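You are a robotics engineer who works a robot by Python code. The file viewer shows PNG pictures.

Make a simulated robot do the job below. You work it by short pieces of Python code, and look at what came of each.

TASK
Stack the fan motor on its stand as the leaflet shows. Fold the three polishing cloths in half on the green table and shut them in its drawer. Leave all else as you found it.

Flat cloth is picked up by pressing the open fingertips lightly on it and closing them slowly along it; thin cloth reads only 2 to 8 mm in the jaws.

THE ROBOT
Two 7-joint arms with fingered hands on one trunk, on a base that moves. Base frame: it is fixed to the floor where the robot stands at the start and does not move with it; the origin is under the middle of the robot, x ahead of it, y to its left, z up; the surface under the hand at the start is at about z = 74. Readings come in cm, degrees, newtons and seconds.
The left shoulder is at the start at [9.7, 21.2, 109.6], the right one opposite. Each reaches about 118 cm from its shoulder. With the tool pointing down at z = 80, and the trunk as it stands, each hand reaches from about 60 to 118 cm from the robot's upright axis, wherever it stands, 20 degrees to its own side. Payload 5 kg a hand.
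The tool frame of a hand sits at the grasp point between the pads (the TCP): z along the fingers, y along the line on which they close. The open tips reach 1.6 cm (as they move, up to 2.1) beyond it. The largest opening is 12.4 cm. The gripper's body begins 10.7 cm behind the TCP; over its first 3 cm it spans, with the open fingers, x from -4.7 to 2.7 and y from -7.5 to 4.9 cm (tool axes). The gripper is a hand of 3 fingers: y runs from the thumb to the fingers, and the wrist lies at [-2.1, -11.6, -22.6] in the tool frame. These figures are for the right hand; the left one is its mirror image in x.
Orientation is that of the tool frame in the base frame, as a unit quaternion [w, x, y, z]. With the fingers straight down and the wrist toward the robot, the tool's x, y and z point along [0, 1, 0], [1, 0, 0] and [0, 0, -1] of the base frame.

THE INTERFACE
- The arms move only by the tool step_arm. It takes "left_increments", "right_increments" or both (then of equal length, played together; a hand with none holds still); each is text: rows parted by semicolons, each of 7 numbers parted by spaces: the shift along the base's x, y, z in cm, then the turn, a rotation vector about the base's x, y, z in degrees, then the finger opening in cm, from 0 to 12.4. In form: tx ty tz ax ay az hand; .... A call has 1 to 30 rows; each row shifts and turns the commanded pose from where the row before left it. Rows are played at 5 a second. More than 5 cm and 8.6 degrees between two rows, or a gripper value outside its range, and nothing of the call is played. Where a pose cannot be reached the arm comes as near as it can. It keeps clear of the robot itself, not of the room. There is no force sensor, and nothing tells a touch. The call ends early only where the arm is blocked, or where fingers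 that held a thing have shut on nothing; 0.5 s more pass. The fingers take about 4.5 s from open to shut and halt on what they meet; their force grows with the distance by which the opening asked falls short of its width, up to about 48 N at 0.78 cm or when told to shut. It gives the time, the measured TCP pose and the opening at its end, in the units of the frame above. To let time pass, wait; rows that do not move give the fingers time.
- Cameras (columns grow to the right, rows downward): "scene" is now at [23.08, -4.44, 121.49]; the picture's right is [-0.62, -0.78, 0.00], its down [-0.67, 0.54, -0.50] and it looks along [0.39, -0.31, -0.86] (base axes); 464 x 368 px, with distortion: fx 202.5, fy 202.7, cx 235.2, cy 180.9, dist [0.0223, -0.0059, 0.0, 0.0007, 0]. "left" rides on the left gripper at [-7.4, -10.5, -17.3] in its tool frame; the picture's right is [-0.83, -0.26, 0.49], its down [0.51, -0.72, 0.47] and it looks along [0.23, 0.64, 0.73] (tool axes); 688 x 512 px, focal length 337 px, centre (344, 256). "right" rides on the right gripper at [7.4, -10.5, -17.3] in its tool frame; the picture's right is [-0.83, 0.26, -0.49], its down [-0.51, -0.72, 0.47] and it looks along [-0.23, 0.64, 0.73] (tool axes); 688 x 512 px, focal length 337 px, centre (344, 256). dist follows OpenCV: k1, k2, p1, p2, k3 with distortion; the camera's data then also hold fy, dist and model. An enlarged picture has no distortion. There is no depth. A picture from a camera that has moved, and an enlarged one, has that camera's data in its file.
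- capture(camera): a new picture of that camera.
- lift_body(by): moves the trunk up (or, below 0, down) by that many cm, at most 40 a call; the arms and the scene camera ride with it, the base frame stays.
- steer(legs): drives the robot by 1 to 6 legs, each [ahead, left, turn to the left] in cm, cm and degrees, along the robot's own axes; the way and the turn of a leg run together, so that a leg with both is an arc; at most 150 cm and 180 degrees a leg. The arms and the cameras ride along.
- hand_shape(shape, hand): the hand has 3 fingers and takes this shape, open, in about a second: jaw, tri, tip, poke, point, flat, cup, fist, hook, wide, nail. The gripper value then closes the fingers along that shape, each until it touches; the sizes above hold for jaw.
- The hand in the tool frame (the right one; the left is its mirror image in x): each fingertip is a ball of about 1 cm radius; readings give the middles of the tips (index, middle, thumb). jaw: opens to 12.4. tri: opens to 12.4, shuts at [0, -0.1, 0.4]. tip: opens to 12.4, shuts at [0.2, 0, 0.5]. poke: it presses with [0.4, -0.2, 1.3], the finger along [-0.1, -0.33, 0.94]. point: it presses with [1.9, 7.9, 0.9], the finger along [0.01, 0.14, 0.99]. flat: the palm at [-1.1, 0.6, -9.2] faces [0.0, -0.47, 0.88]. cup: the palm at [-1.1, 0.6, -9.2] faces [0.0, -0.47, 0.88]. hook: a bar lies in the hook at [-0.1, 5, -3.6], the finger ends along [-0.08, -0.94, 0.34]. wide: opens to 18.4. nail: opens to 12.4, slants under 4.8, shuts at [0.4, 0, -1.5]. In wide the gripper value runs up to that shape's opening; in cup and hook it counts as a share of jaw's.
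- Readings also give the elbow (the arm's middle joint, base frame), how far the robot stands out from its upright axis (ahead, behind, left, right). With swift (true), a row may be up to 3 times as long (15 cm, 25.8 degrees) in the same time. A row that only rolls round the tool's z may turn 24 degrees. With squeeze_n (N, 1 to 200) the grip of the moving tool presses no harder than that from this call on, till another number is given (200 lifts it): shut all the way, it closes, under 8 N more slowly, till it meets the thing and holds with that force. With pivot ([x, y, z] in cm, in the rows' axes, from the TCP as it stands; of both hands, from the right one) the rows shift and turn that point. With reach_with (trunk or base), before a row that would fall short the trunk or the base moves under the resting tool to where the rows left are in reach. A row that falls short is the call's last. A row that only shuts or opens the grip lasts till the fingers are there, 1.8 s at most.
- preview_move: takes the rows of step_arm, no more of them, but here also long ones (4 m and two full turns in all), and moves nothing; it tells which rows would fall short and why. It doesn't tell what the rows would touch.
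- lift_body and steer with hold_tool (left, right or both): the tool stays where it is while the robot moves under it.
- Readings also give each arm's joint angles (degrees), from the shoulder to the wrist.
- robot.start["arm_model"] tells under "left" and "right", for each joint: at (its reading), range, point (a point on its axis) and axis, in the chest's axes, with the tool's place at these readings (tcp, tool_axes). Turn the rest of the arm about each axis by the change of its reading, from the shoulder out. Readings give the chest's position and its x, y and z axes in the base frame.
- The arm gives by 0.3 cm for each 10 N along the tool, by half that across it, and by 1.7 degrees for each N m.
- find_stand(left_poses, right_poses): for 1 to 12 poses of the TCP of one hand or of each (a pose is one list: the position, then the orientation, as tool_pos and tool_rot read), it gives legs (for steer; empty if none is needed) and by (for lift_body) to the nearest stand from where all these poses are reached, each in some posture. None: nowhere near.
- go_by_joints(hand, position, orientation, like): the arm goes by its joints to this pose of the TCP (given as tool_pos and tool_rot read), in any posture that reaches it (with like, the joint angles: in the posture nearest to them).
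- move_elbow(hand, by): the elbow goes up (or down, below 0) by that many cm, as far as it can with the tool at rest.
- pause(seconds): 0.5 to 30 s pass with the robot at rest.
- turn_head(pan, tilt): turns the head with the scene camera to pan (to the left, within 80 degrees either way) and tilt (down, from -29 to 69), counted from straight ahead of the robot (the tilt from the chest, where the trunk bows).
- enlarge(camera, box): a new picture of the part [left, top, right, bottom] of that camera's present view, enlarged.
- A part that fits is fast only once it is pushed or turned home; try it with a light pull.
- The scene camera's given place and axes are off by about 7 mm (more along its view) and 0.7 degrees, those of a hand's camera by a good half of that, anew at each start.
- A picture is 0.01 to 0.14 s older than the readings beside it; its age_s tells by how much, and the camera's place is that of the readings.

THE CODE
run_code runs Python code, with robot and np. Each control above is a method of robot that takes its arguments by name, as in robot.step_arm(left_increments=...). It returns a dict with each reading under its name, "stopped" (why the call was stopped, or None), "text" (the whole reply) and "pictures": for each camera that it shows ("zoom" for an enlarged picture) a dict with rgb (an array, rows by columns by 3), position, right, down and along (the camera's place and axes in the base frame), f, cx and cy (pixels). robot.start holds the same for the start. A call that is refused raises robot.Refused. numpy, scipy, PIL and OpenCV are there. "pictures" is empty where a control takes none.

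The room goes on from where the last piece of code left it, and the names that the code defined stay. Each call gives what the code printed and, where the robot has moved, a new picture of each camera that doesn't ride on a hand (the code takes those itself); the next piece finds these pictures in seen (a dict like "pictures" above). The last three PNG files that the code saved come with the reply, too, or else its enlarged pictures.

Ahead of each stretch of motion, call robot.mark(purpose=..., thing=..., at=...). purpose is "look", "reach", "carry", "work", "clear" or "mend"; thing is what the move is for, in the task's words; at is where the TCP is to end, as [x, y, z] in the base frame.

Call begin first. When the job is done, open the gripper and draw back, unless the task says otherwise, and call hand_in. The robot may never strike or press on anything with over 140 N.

Request:
begin()

```text
The code runs in /workdir/runs/start0.
t: 0.0
left_tool_pos: [68.32, -11.24, 95.46]
left_tool_rot: [0.001, 0.708, 0.706, -0.003]
left_finger_gap: 12.38
left_shape: jaw
left_fingertips: [[-0.91, 7.1, 0.43], [1.64, 7.23, 0.52], [0.02, -7.24, 0.19]]
left_joint angles: [129.5, 21.1, -83.3, 113.5, 59.5, -96.2, 88.7]
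left_elbow: [55.49, 35.1, 112.97]
right_tool_pos: [47.27, -59.36, 85.24]
right_tool_rot: [0.003, 0.708, 0.706, 0.001]
right_finger_gap: 12.38
right_shape: jaw
right_fingertips: [[0.83, 7.09, 0.41], [-1.61, 7.27, 0.51], [0.06, -7.22, 0.17]]
right_joint angles: [43.2, 135.7, -52.0, 126.6, 31.6, 2.0, 84.6]
right_elbow: [7.68, -56.6, 141.88]
trunk travel left (down, up): [-28.5, 27.9]
robot x, y, heading: [0.09, 0.02, -0.1]
stands out: [78.0, 30.0, 42.0, 69.0]
chest position: [8.09, -0.02, 110.72]
chest axes: [[0.8121, 0.0001, -0.5836], [-0.0001, 1.0, 0.0], [0.5836, 0.0001, 0.8121]]
head pan, tilt: [-38.7, 59.8]
at 0 s; pictures: scene
```

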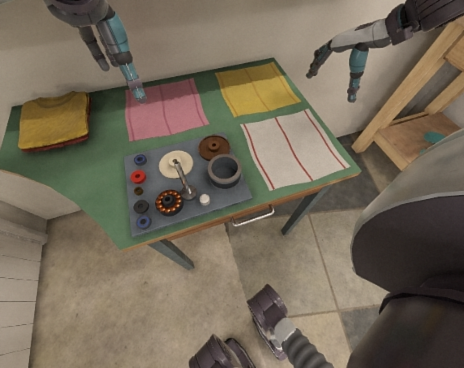

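```python
import numpy as np, cv2
from PIL import Image
print(robot.start.keys())
print(robot.start['text'] if 'text' in robot.start else '')
p=robot.start['pictures']['scene']
print({k:v for k,v in p.items() if k!='rgb'})
def save(p,name,s=1):
    im=Image.fromarray(p['rgb'].astype(np.uint8))
    if s!=1: im=im.resize((int(im.width*s),int(im.height*s)),Image.LANCZOS)
    im.save(name)
r=robot.enlarge(camera='scene',box=[110,125,260,245])
z=r['pictures']['zoom']; print({k:v for k,v in z.items() if k!='rgb'}, z['rgb'].shape)
save(z,'a.png')
l=robot.capture(camera='left')['pictures']['left']; save(l,'b.png')
rr=robot.capture(camera='right')['pictures']['right']; save(rr,'c.png')
print({k:v for k,v in l.items() if k!='rgb'})
print(robot.start['arm_model'])
```

```text
dict_keys(['stopped', 'text', 't', 'left_tool_pos', 'left_tool_rot', 'left_finger_gap', 'left_shape', 'left_fingertips', 'left_joint angles', 'left_elbow', 'right_tool_pos', 'right_tool_rot', 'right_finger_gap', 'right_shape', 'right_fingertips', 'right_joint angles', 'right_elbow', 'trunk travel left (down, up)', 'robot x, y, heading', 'stands out', 'chest position', 'chest axes', 'head pan, tilt', 'pictures', 'arm_model'])
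t: 0.0
left_tool_pos: [68.32, -11.24, 95.46]
left_tool_rot: [0.001, 0.708, 0.706, -0.003]
left_finger_gap: 12.38
left_shape: jaw
left_fingertips: [[-0.91, 7.1, 0.43], [1.64, 7.23, 0.52], [0.02, -7.24, 0.19]]
left_joint angles: [129.5, 21.1, -83.3, 113.5, 59.5, -96.2, 88.7]
left_elbow: [55.49, 35.1, 112.97]
right_tool_pos: [47.27, -59.36, 85.24]
right_tool_rot: [0.003, 0.708, 0.706, 0.001]
right_finger_gap: 12.38
right_shape: jaw
right_fingertips: [[0.83, 7.09, 0.41], [-1.61, 7.27, 0.51], [0.06, -7.22, 0.17]]
right_joint angles: [43.2, 135.7, -52.0, 126.6, 31.6, 2.0, 84.6]
right_elbow: [7.68, -56.6, 141.88]
trunk travel left (down, up): [-28.5, 27.9]
robot x, y, heading: [0.09, 0.02, -0.1]
stands out: [78.0, 30.0, 42.0, 69.0]
chest position: [8.09, -0.02, 110.72]
chest axes: [[0.8121, 0.0001, -0.5836], [-0.0001, 1.0, 0.0], [0.5836, 0.0001, 0.8121]]
head pan, tilt: [-38.7, 59.8]
{'position': array([ 23.08,  -4.44, 121.49]), 'right': array([-0.6247, -0.7809,  0.    ]), 'down': array([-0.6747,  0.5398, -0.5034]), 'along': array([ 0.393 , -0.3145, -0.8641]), 'f': 202.5, 'cx': 235.2, 'cy': 180.9, 'fy': 202.7, 'dist': array([ 0.0223, -0.0059,  0.    ,  0.0007,  0.    ]), 'model': 'radial', 'age_s': 0.029}
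{'position': array([ 23.08,  -4.44, 121.49]), 'right': array([-0.6247, -0.7809,  0.    ]), 'down': array([-0.6747,  0.5398, -0.5034]), 'along': array([ 0.393 , -0.3145, -0.8641]), 'f': 629.9, 'cx': 386.9, 'cy': 174.1, 'age_s': 0.029} (374, 464, 3)
{'position': array([ 57.92, -18.58, 112.88]), 'right': array([-0.2676, -0.8316, -0.4867]), 'down': array([-0.7212,  0.5078, -0.4711]), 'along': array([ 0.639 ,  0.225 , -0.7356]), 'f': 337.2, 'cx': 344.0, 'cy': 256.0, 'age_s': 0.027}
{'left': {'at': [129.52, 21.07, -83.28, 113.46, 59.53, -96.15, 88.74], 'range': [[-66.0, 170.0], [-23.0, 147.0], [-147.0, 147.0], [2.0, 144.0], [-164.0, 164.0], [-115.0, 115.0], [-172.0, 172.0]], 'point': [[2.0, 12.79, 0.0], [2.0, 21.17, 0.0], [12.33, 26.33, 8.52], [37.16, 35.05, 29.55], [38.37, 20.87, 32.73], [35.3, -8.96, 34.38], [40.55, -8.99, 32.72]], 'axis': [[0.0, -1.0, 0.0], [-0.6363, 0.0, 0.7714], [-0.7198, -0.3596, -0.5938], [0.6644, -0.1092, -0.7393], [0.1022, 0.9933, -0.0549], [-0.3011, -0.0217, -0.9533], [-0.9536, 0.0068, 0.3011]], 'slides': [False, False, False, False, False, False, False], 'tcp': [57.81, -11.26, 22.74], 'tool_axes': [[0.0066, 1.0, -0.0017], [0.8143, -0.0044, 0.5804], [0.5804, -0.0052, -0.8143]]}, 'right': {'at': [43.15, 135.74, -51.97, 126.58, 31.62, 2.02, 84.57], 'range': [[-66.0, 170.0], [-23.0, 147.0], [-147.0, 147.0], [2.0, 144.0], [-164.0, 164.0], [-115.0, 115.0], [-172.0, 172.0]], 'point': [[2.0, -12.8, 0.0], [2.0, -21.17, 0.0], [-5.03, -31.19, 7.5], [-18.47, -56.59, 25.07], [-4.62, -60.33, 22.45], [24.05, -61.45, 13.58], [29.31, -61.46, 11.98]], 'axis': [[0.0, -1.0, 0.0], [-0.7296, 0.0, -0.6839], [-0.4898, -0.698, 0.5224], [0.2806, 0.4412, 0.8524], [0.9548, -0.0371, -0.2951], [0.2906, -0.0945, 0.9522], [0.9564, -0.002, -0.2921]], 'slides': [False, False, False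, False, False, False, False], 'tcp': [46.68, -59.36, 2.15], 'tool_axes': [[0.0018, 1.0, -0.0008], [0.8089, -0.001, 0.588], [0.588, -0.0017, -0.8089]]}}
at 0 s; pictures: a.png, b.png, c.png
```

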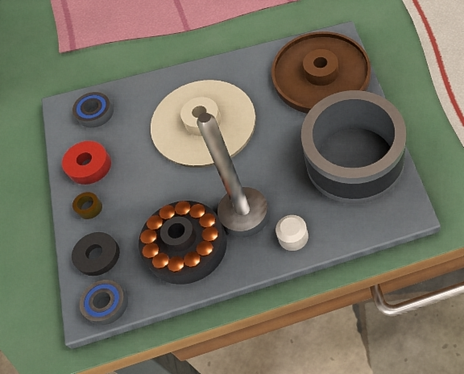

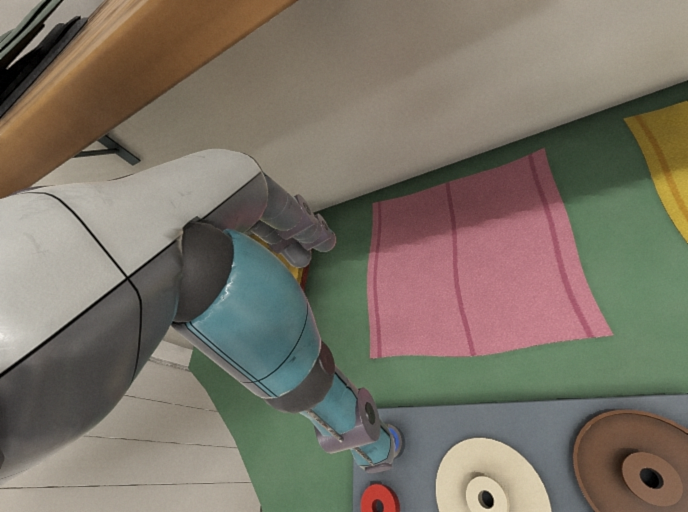

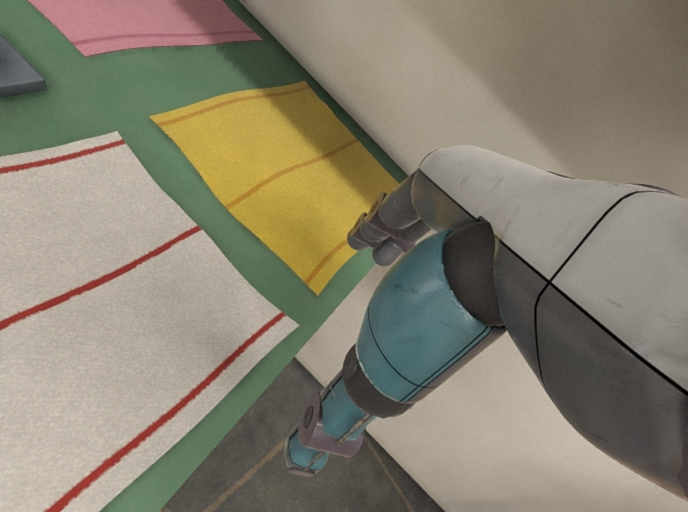

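```python
save(p,'a.png',3)
z=robot.enlarge(camera='scene',box=[0,60,160,200])['pictures']['zoom']; save(z,'b.png',2)
z=robot.enlarge(camera='scene',box=[330,20,464,190])['pictures']['zoom']; save(z,'c.png',2)
```

```text
at 0 s; pictures: a.png, b.png, c.png
```

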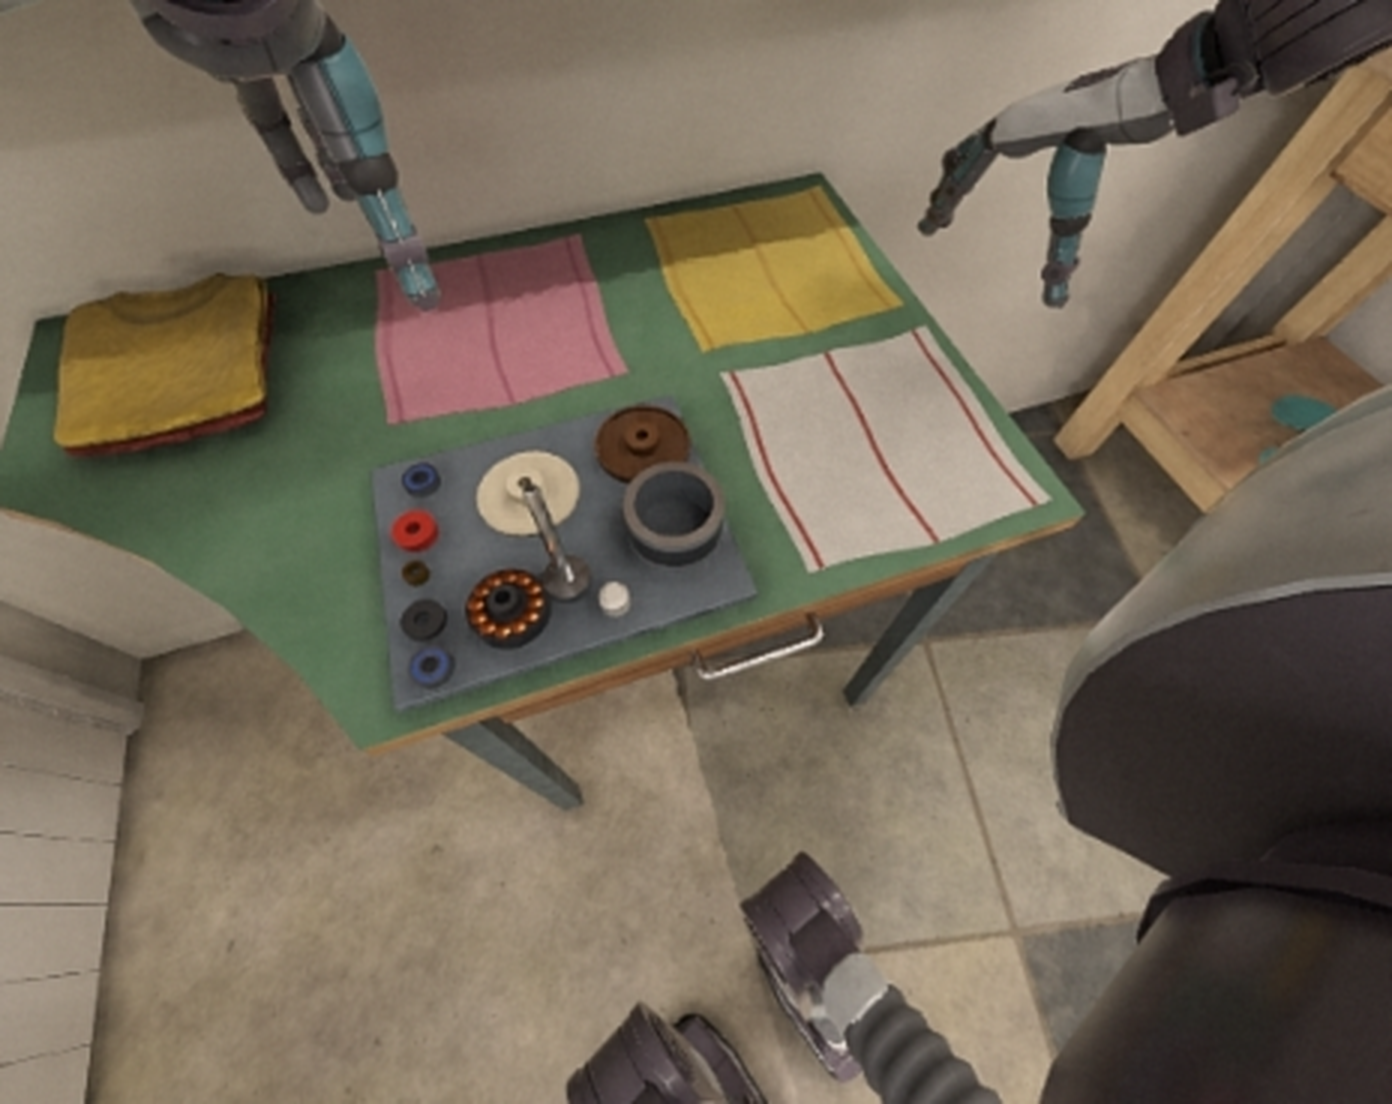

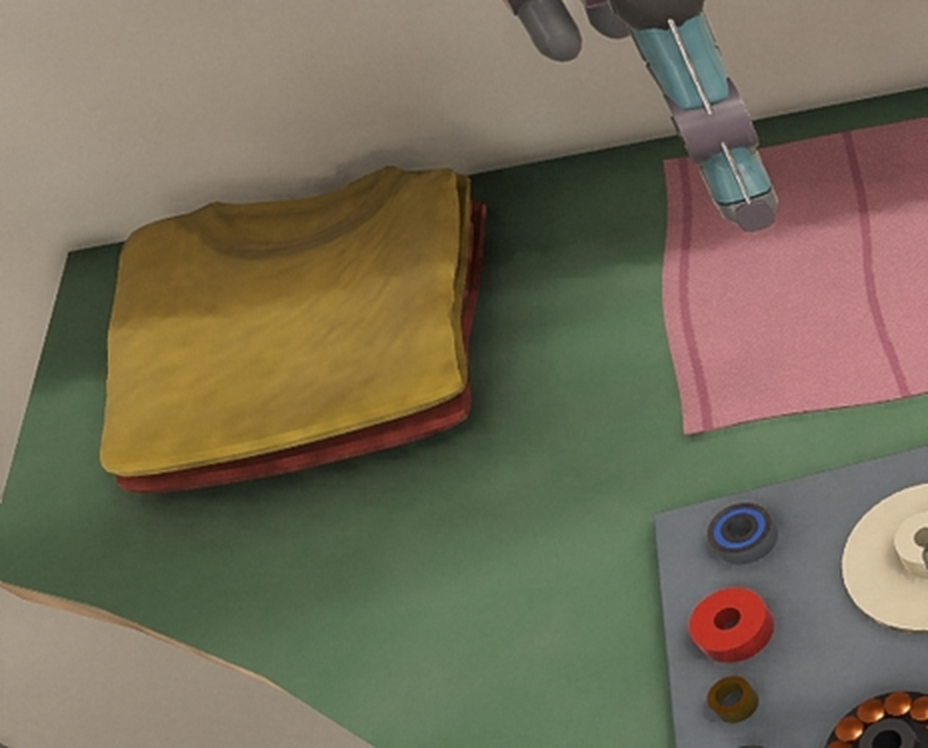

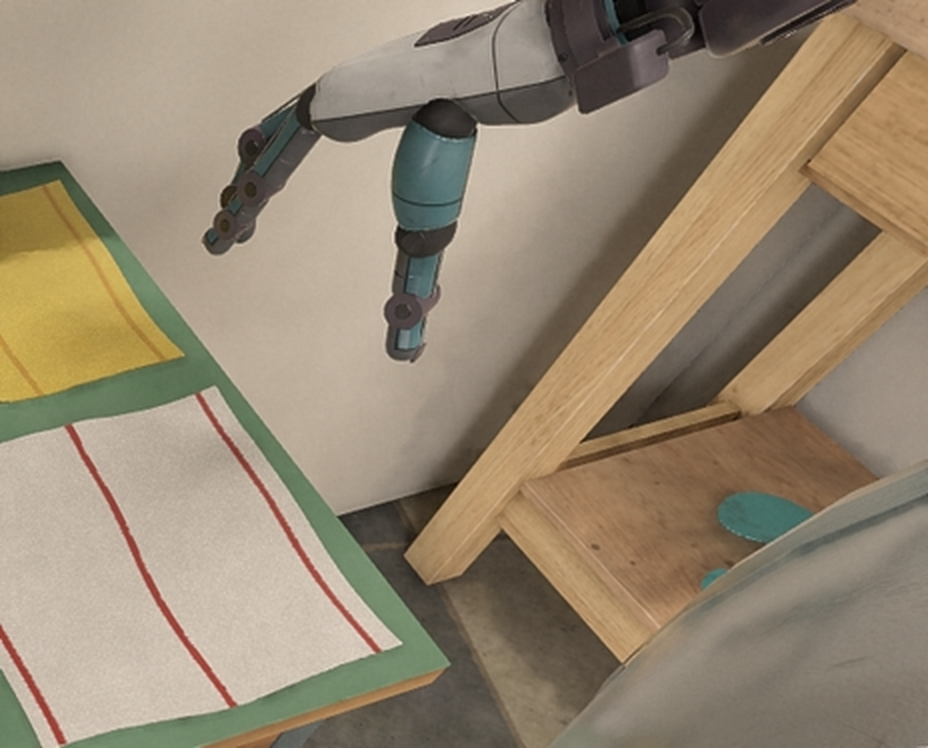

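```python
S0=p
robot.mark(purpose='look',thing='the leaflet',at=[68.3,-11.2,95.5])
r=robot.turn_head(pan=-25,tilt=5)
print(r['text'])
S1=r['pictures']['scene']; save(S1,'a.png',3)
```

```text
t: 1.6
left_tool_pos: [68.31, -11.24, 95.46]
left_tool_rot: [0.001, 0.708, 0.706, -0.003]
left_finger_gap: 12.38
left_shape: jaw
left_fingertips: [[-0.91, 7.1, 0.43], [1.64, 7.23, 0.52], [0.02, -7.24, 0.19]]
left_joint angles: [129.5, 21.1, -83.3, 113.5, 59.5, -96.2, 88.7]
left_elbow: [55.49, 35.1, 112.97]
right_tool_pos: [47.27, -59.36, 85.24]
right_tool_rot: [0.003, 0.708, 0.706, 0.001]
right_finger_gap: 12.38
right_shape: jaw
right_fingertips: [[0.83, 7.09, 0.41], [-1.61, 7.27, 0.51], [0.06, -7.22, 0.17]]
right_joint angles: [43.2, 135.7, -52.0, 126.6, 31.6, 2.0, 84.6]
right_elbow: [7.68, -56.6, 141.88]
trunk travel left (down, up): [-28.5, 27.9]
robot x, y, heading: [0.09, 0.02, -0.1]
stands out: [78.0, 30.0, 42.0, 69.0]
chest position: [8.09, -0.02, 110.72]
chest axes: [[0.8121, 0.0001, -0.5836], [-0.0001, 1.0, 0.0], [0.5836, 0.0001, 0.8121]]
head pan, tilt: [-25.0, 5.1]
Traceback (most recent call last):
  File "code3", line 6, in <module>
    S1=r['pictures']['scene']; save(S1,'a.png',3)
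       ~~~~~~~~~~~~~^^^^^^^^^
KeyError: 'scene'
at 2 s; pictures: scene
```

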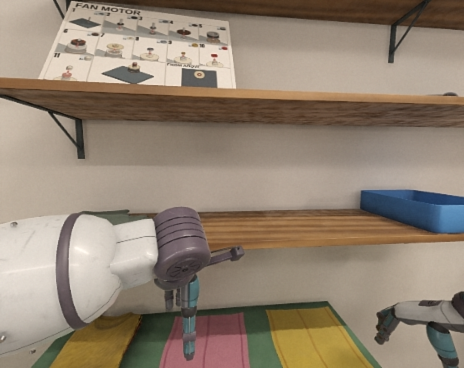

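```python
S1=seen['scene']
print({k:v for k,v in S1.items() if k!='rgb'})
def zoom(box,name,cam='scene',s=2):
    z=robot.enlarge(camera=cam,box=box)['pictures']['zoom']; save(z,name,s); return z
zoom([35,0,240,95],'a.png',s=3)
zoom([45,0,145,60],'b.png',s=3)
zoom([140,10,240,70],'c.png',s=3)
```

```text
{'position': array([ 26.59,  -4.23, 130.34]), 'right': array([-0.4226, -0.9063,  0.    ]), 'down': array([-0.08  ,  0.0373, -0.9961]), 'along': array([ 0.9028, -0.421 , -0.0883]), 'f': 202.5, 'cx': 235.2, 'cy': 180.9, 'fy': 202.7, 'dist': array([ 0.0223, -0.0059,  0.    ,  0.0007,  0.    ]), 'model': 'radial', 'age_s': 0.036}
at 2 s; pictures: a.png, b.png, c.png
```

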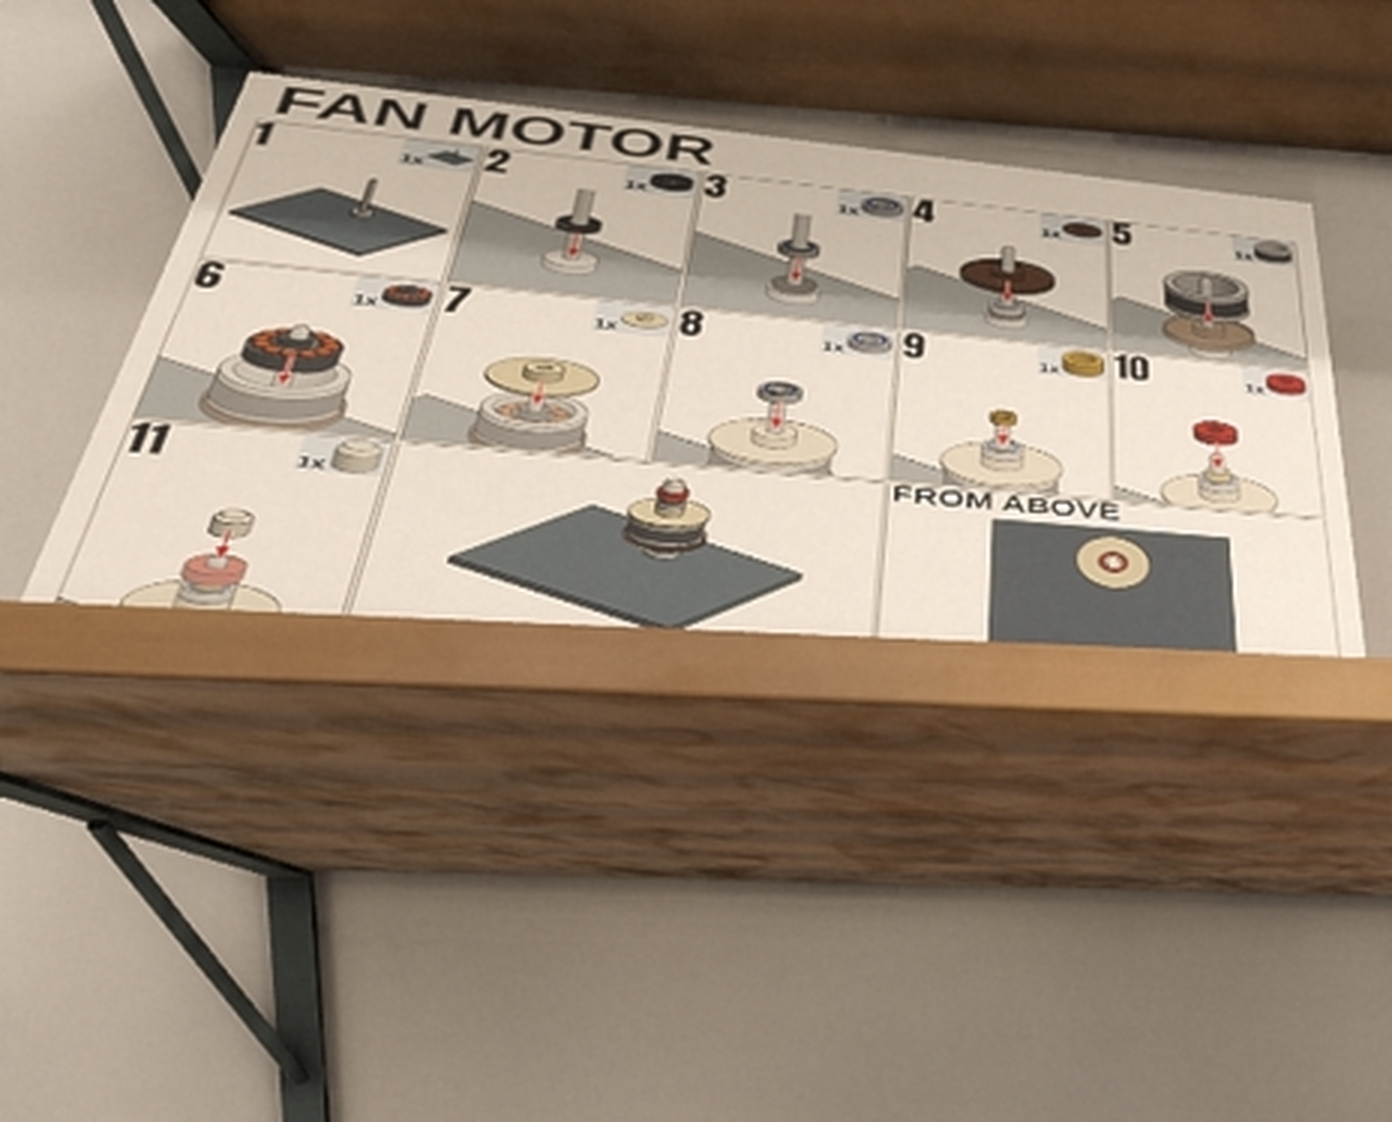

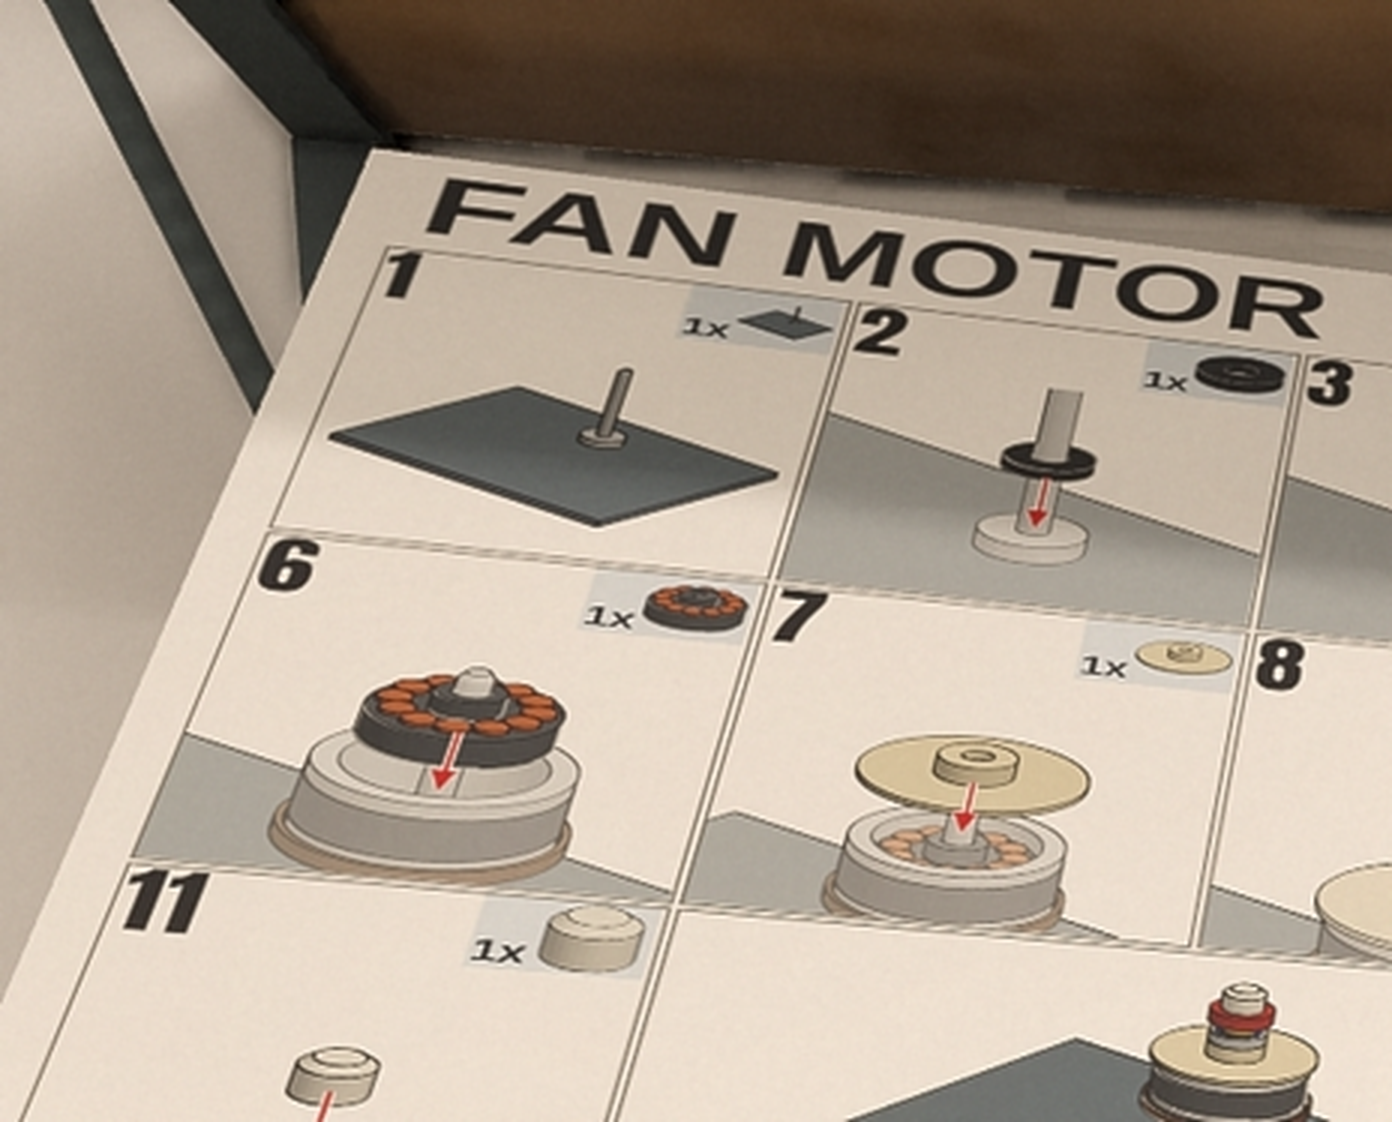

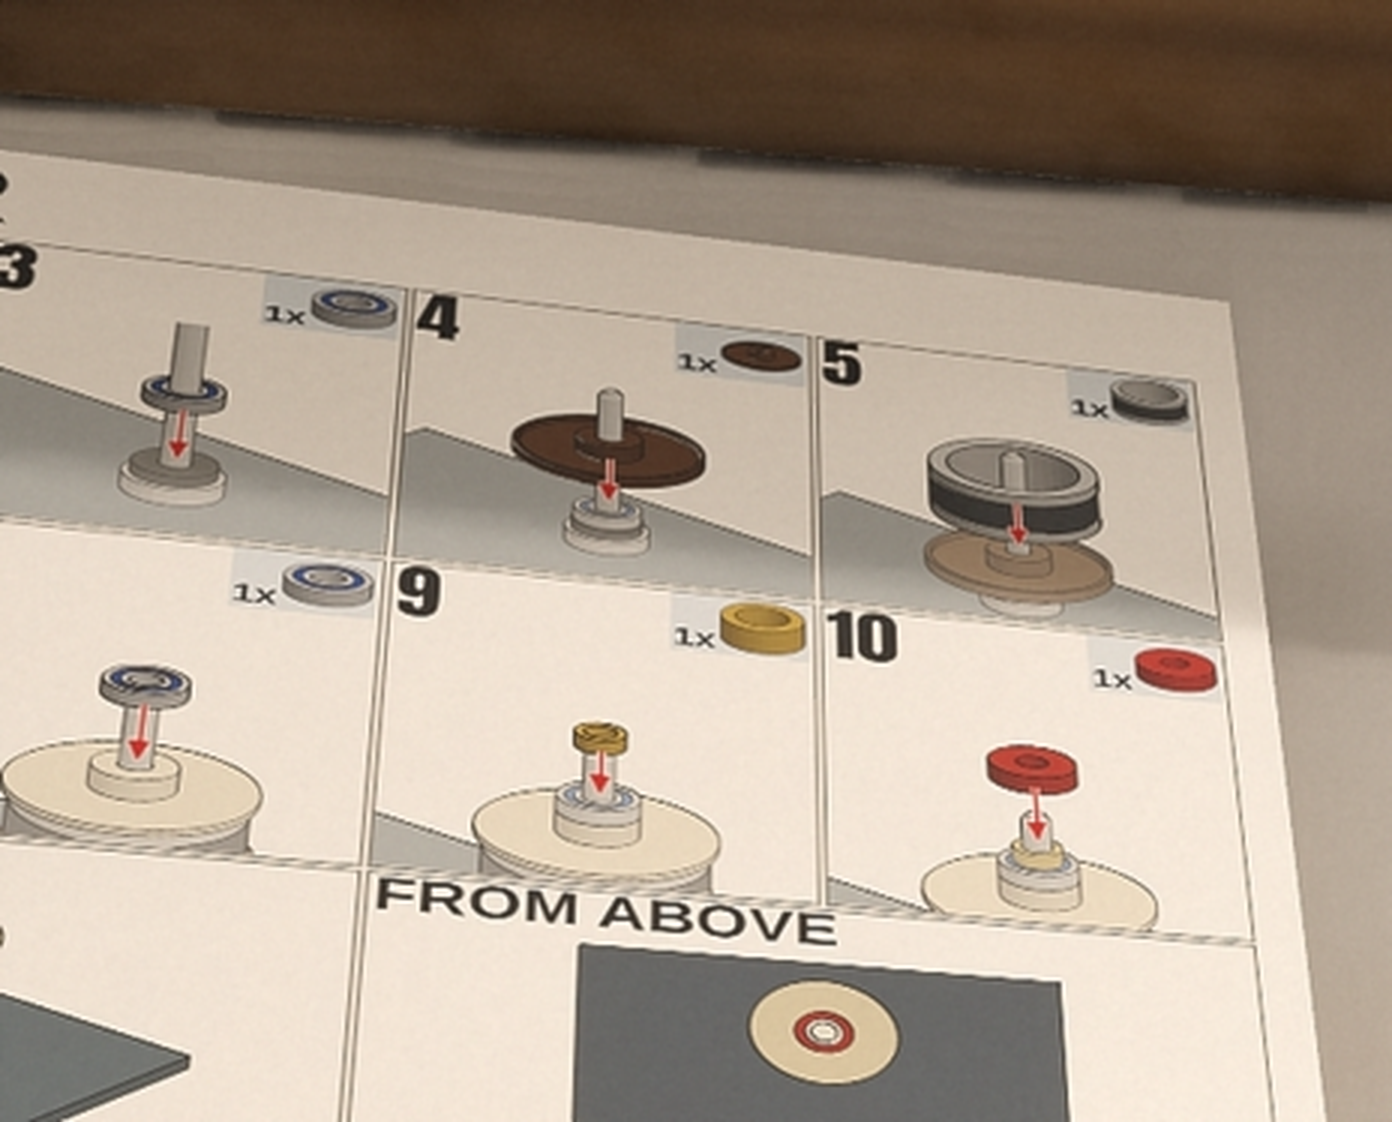

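```python
zoom([35,50,135,95],'a.png',s=3)
zoom([100,50,180,95],'b.png',s=3)
zoom([115,22,195,68],'c.png',s=3)
```

```text
at 2 s; pictures: a.png, b.png, c.png
```

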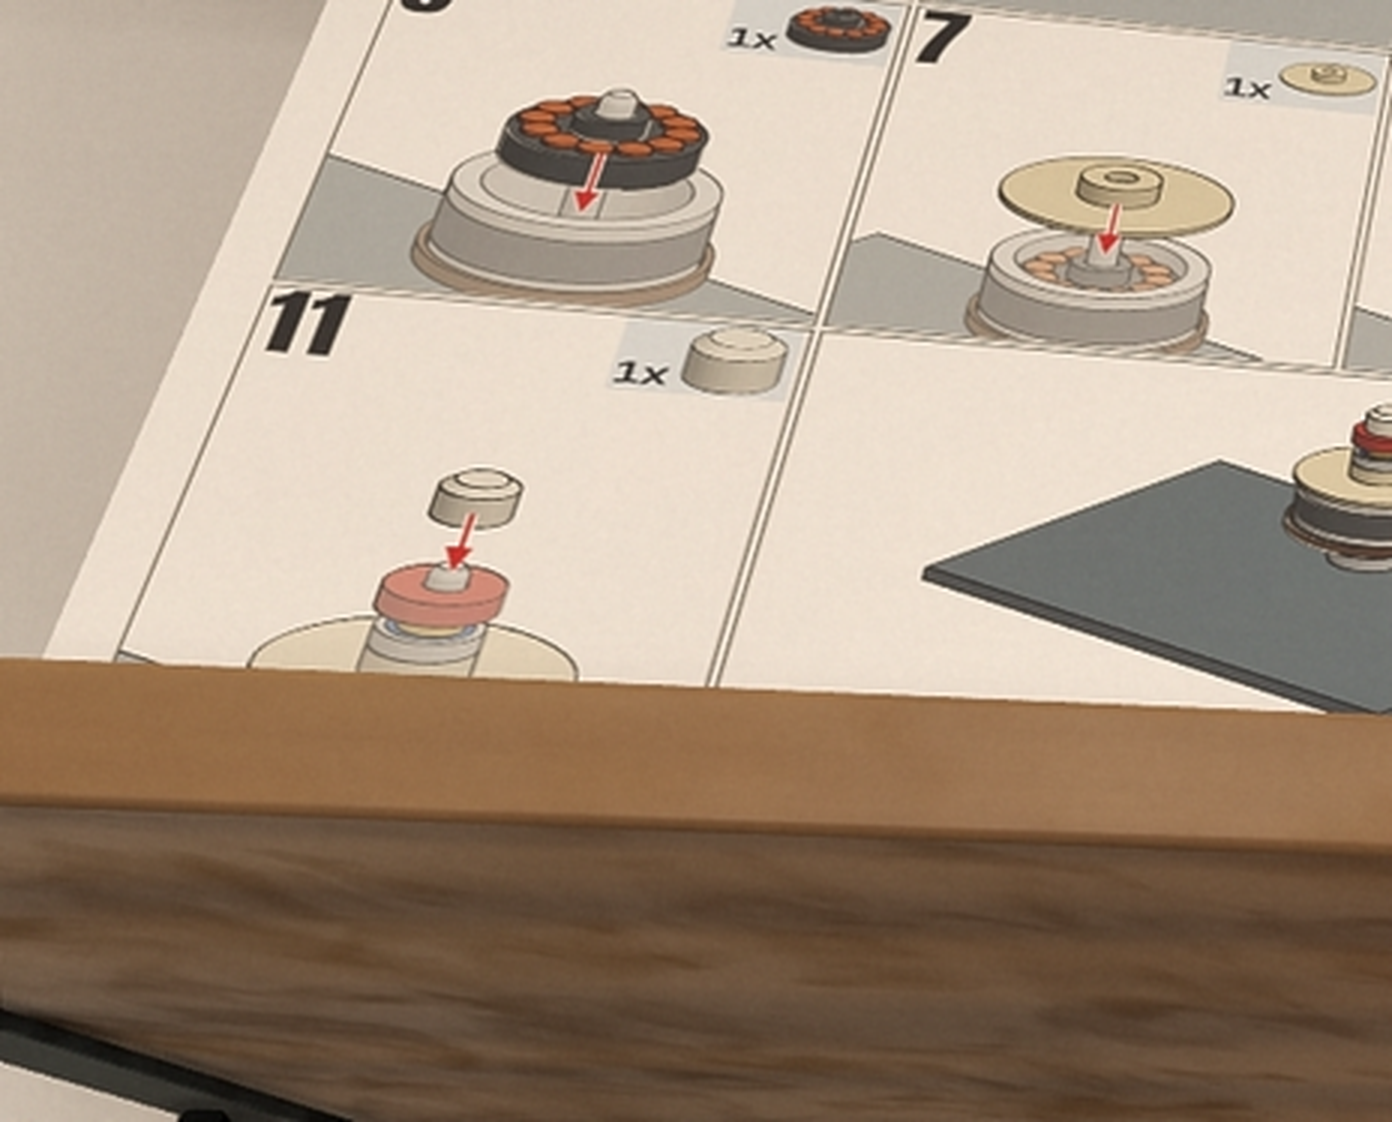

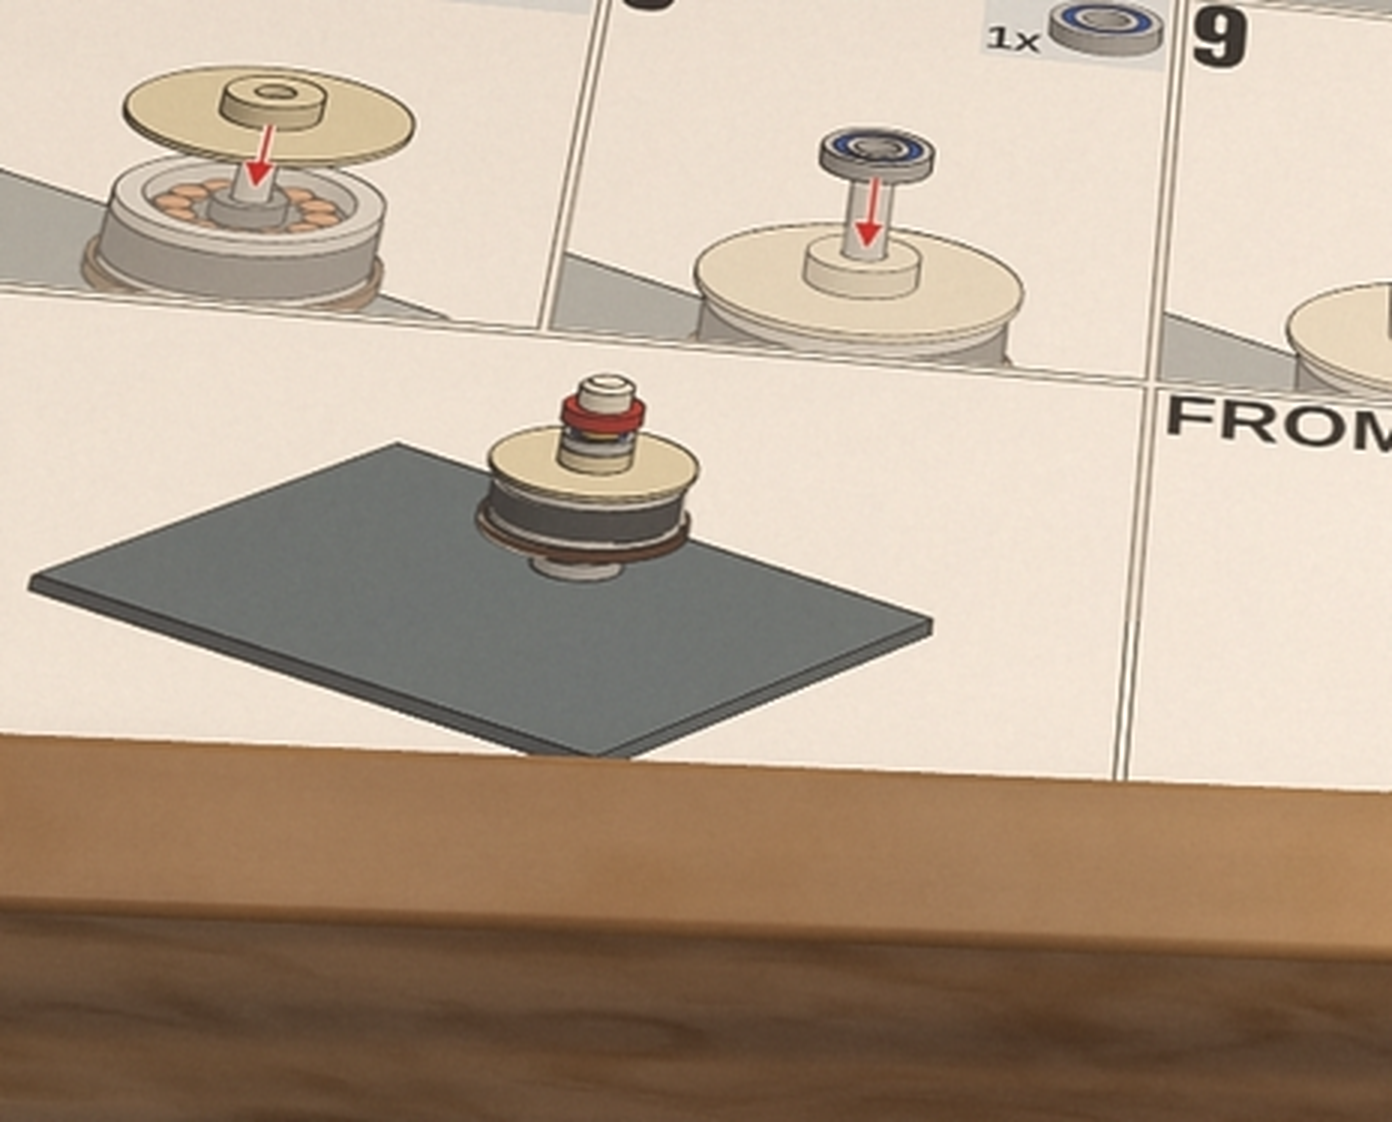

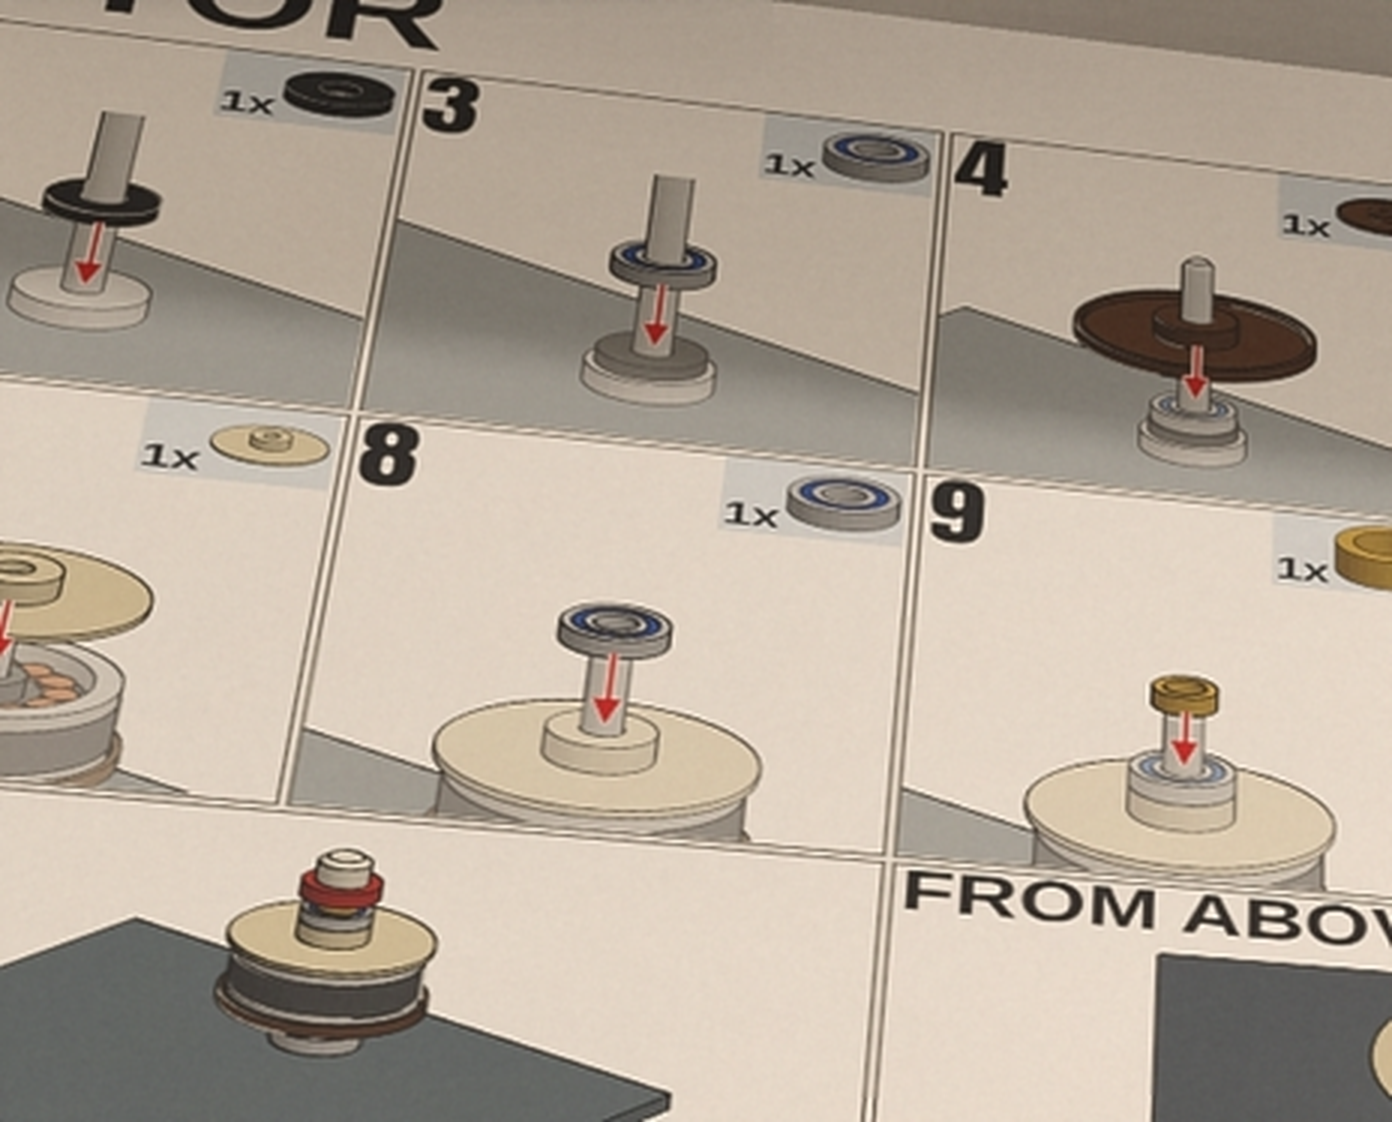

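```python
from scipy.spatial.transform import Rotation as Rot
from scipy.optimize import least_squares
def ray(c,u,v):
    fy=c.get('fy',c['f'])
    x=(u-c['cx'])/c['f']; y=(v-c['cy'])/fy
    if 'dist' in c and c['dist'] is not None:
        K=np.array([[c['f'],0,c['cx']],[0,fy,c['cy']],[0,0,1.]])
        x,y=cv2.undistortPoints(np.array([[[u,v]]],float),K,np.array(c['dist']))[0,0]
    d=x*np.array(c['right'])+y*np.array(c['down'])+np.array(c['along'])
    return np.array(c['position'],float),d/np.linalg.norm(d)
def onz(c,u,v,z):
    o,d=ray(c,u,v); return o+d*(z-o[2])/d[2]
def proj(c,P):
    P=np.atleast_2d(P)-np.array(c['position'])
    x=P@np.array(c['right']); y=P@np.array(c['down']); w=P@np.array(c['along'])
    x=x/w;y=y/w
    if 'dist' in c and c['dist'] is not None:
        k1,k2,p1,p2,k3=c['dist']; r2=x*x+y*y; s=1+k1*r2+k2*r2**2+k3*r2**3
        x,y=x*s+2*p1*x*y+p2*(r2+2*x*x), y*s+p1*(r2+2*y*y)+2*p2*x*y
    return np.stack([c['cx']+c['f']*x,c['cy']+c.get('fy',c['f'])*y],-1)
def tri(obs):
    A=np.zeros((3,3));b=np.zeros(3);R=[]
    for c,u,v in obs:
        o,d=ray(c,u,v);M=np.eye(3)-np.outer(d,d);A+=M;b+=M@o;R.append((o,M))
    P=np.linalg.solve(A,b)
    return P.round(2),[round(float(np.linalg.norm(M@(P-o))),2) for o,M in R]
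np.set_printoptions(precision=2,suppress=True)
L0=l;R0=rr
print('pink near-left',tri([(S0,390/3,422/3),(L0,371,358)]))
print('pink near-right',tri([(S0,628/3,373/3),(L0,613,335),(R0,82,56)]))
print('pink far-right',tri([(S0,581/3,236/3),(L0,545,149),(R0,262,41)]))
print('pink far-left',tri([(S0,375/3,270/3),(L0,373,203)]))
print('yel near-left',tri([(S0,703/3,351/3),(R0,150,117)]))
print('yel near-right',tri([(S0,903/3,305/3),(R0,318,295)]))
print('yel far-left',tri([(S0,646/3,219/3),(R0,306,82),(L0,624,119)]))
print('wh far-left',tri([(S0,721/3,373/3),(R0,118,131)]))
print('wh far-right',tri([(S0,925/3,327/3),(R0,299,325)]))
for n,(u,v) in dict(yelFR=(822,187),whNL=(808,571),whNR=(1050,501),tNR=(1083,514),tNL=(362,749),tFR=(822,173),tFL=(36,321),tL=(0,508),plNL=(396,708),plNR=(756,592),plFL=(372,468),plFR=(680,398)).items():
    print(n,onz(S0,u/3,v/3,74))
save(S1,'a.png',3)
```

```text
pink near-left (array([74.46, -5.6 , 75.11]), [0.13, 0.13])
pink near-right (array([ 65.79, -28.22,  74.68]), [0.16, 0.24, 0.13])
pink far-right (array([ 88.77, -37.2 ,  74.84]), [0.23, 0.16, 0.18])
pink far-left (array([ 97.61, -14.33,  74.91]), [0.34, 0.34])
yel near-left (array([ 63.59, -36.46,  74.53]), [0.04, 0.04])
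yel near-right (array([ 55.44, -59.8 ,  73.84]), [0.02, 0.02])
yel far-left (array([ 86.59, -45.59,  74.82]), [0.18, 0.27, 0.15])
wh far-left (array([ 59.77, -35.86,  74.6 ]), [0.06, 0.06])
wh far-right (array([ 51.5 , -59.18,  73.65]), [0.06, 0.06])
yelFR [ 78.38 -68.88  74.  ]
whNL [ 36.8  -26.96  74.  ]
whNR [ 28.09 -49.68  74.  ]
tNR [ 25.34 -50.8   74.  ]
tNL [46.82  9.61 74.  ]
tFR [ 80.8  -71.21  74.  ]
tFL [114.21  19.08  74.  ]
tL [88.11 26.66 74.  ]
plNL [48.12  6.35 74.  ]
plNR [ 38.12 -22.05  74.  ]
plFL [71.4  -1.71 74.  ]
plFR [ 60.06 -30.59  74.  ]
at 2 s; pictures: a.png
```

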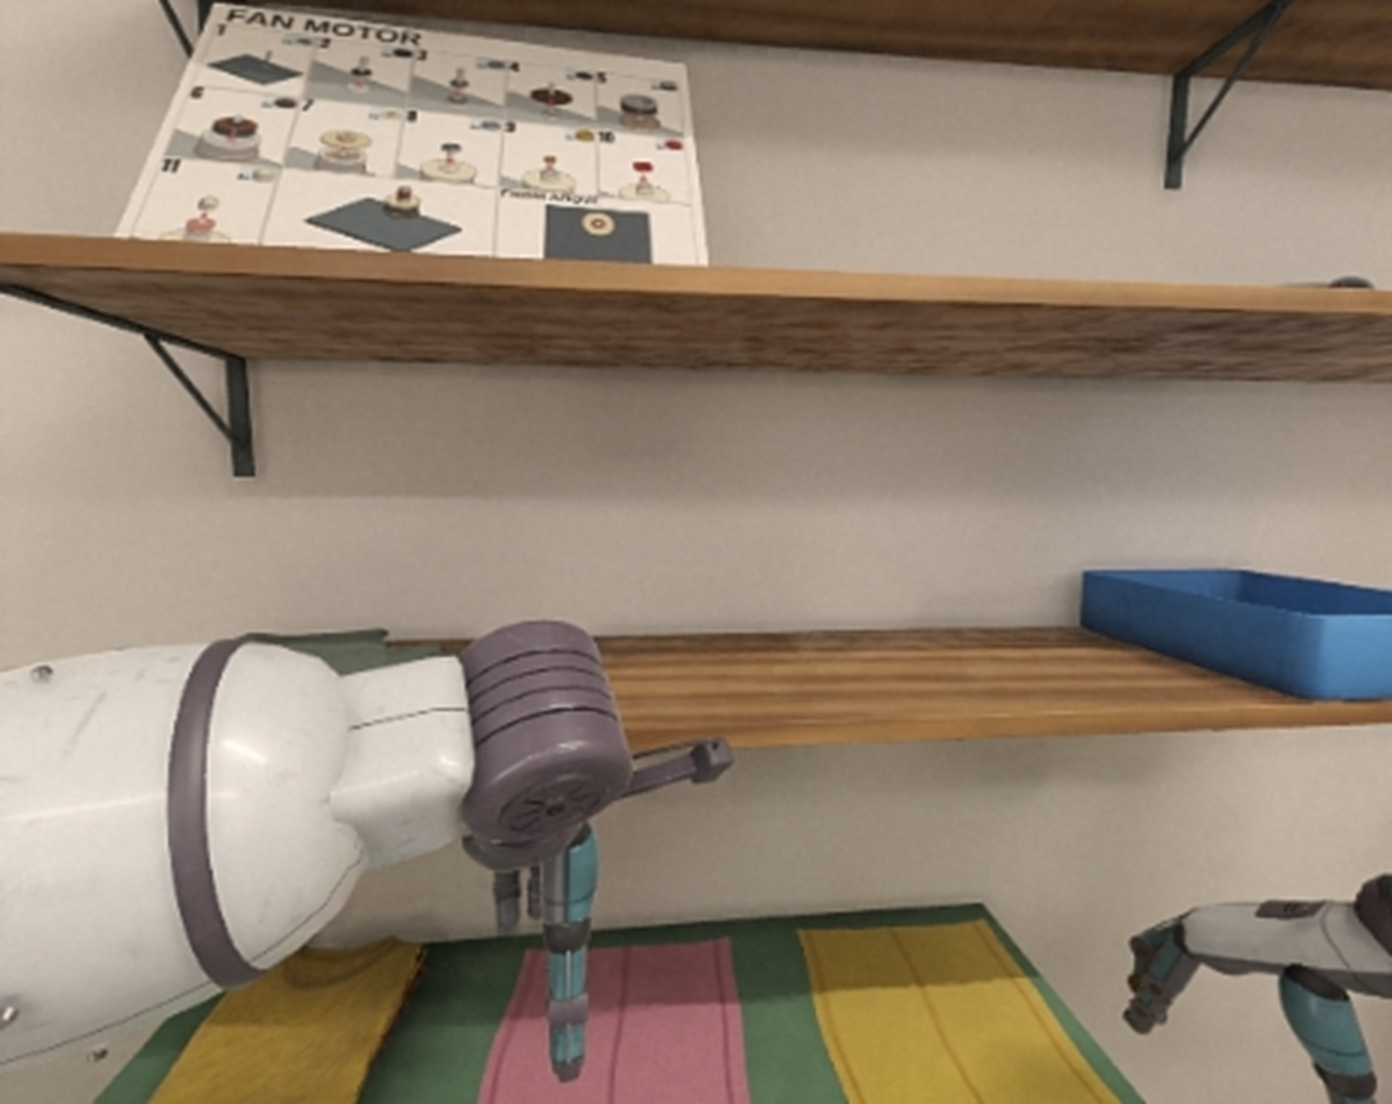

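```python
TH=np.radians(-20)
U=np.array([np.cos(TH),np.sin(TH),0]);V=np.array([-np.sin(TH),np.cos(TH),0]);Z=np.array([0,0,1.])
TB=np.stack([U,V,Z],1)  # table->base
def T(P): return np.asarray(P)@TB
def B(p): return TB@np.asarray(p,float)
def onu(c,u,v,uu):
    o,d=ray(c,u,v); return o+d*(uu-o@U)/(d@U)
for (a,b) in [(600,636),(1070,628),(400,640)]:
    print('shelf back',T(onu(S1,a/3,b/3,102)))
for zz in [106,108,110]:
  for (a,b) in [(640,728),(1300,701)]:
    print('front top',zz,T(onz(S1,a/3,b/3,zz)))
print('table back S1',T(onz(S1,983/3,903/3,74.3)),T(onz(S1,450/3,942/3,74.3)))
# left cam shelf lower front edge
for zz in [104,106,108,110]:
    print(zz,T(onz(L0,0,197,zz)),T(onz(L0,297,0,zz)), '| top', T(onz(L0,0,135,zz)),T(onz(L0,190,0,zz)))
for (a,b) in [(250,360),(1380,382)]:
    print('upper shelf back',T(onu(S1,a/3,b/3,102)))
for n,(u,v) in dict(pNL=(390,422),pNR=(628,373),pFR=(581,236),pFL=(375,270),yNL=(703,351),yNR=(903,305),yFL=(646,219),yelFR=(822,187),wFL=(721,373),wFR=(925,327),whNL=(808,571),whNR=(1050,501),tNR=(1083,514),tNL=(362,749),tFR=(822,173),tFL=(36,321),tL=(0,508),plNL=(396,708),plNR=(756,592),plFL=(372,468),plFR=(680,398)).items():
    print(n,T(onz(S0,u/3,v/3,74.4)))
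```

```text
shelf back [102.    11.76 112.02]
shelf back [102.   -50.08 111.87]
shelf back [102.    35.67 112.08]
front top 106 [ 87.1    6.55 106.  ]
front top 106 [ 89.29 -68.8  106.  ]
front top 108 [ 82.11   6.43 108.  ]
front top 108 [ 84.13 -62.73 108.  ]
front top 110 [ 77.13   6.31 110.  ]
front top 110 [ 78.96 -56.65 110.  ]
table back S1 [101.61 -39.23  74.3 ] [100.46  30.51  74.3 ]
104 [ 96.99  74.92 104.  ] [ 94.15  13.14 104.  ] | top [161.63 159.3  104.  ] [126.66  39.64 104.  ]
106 [ 88.84  58.57 106.  ] [ 86.63  10.71 106.  ] | top [138.92 123.95 106.  ] [111.82  31.24 106.  ]
108 [ 80.68  42.23 108.  ] [ 79.12   8.28 108.  ] | top [116.2  88.6 108. ] [ 96.98  22.84 108.  ]
110 [ 72.53  25.89 110.  ] [ 71.6    5.85 110.  ] | top [ 93.49  53.25 110.  ] [ 82.15  14.44 110.  ]
upper shelf back [102.    50.5  144.84]
upper shelf back [102.   -91.11 144.28]
pNL [72.7  20.59 74.4 ]
pNR [71.72 -3.91 74.4 ]
pFR [96.55 -4.47 74.4 ]
pFL [97.74 20.45 74.4 ]
yNL [ 72.3  -12.56  74.4 ]
yNR [ 71.94 -36.75  74.4 ]
yFL [ 97.38 -13.2   74.4 ]
yelFR [ 96.59 -37.57  74.4 ]
wFL [ 68.54 -13.33  74.4 ]
wFR [ 67.84 -37.34  74.4 ]
whNL [ 43.63 -12.61  74.4 ]
whNR [ 43.22 -36.74  74.4 ]
tNR [ 41.03 -38.71  74.4 ]
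tNL [40.56 24.86 74.4 ]
tFR [ 99.63 -38.92  74.4 ]
tFL [100.14  56.55  74.4 ]
tL [73.25 54.75 74.4 ]
plNL [42.88 22.26 74.4 ]
plNR [43.19 -7.59 74.4 ]
plFL [67.31 22.65 74.4 ]
plFR [66.53 -8.1  74.4 ]
at 2 s; pictures: none, as the robot has not moved
```

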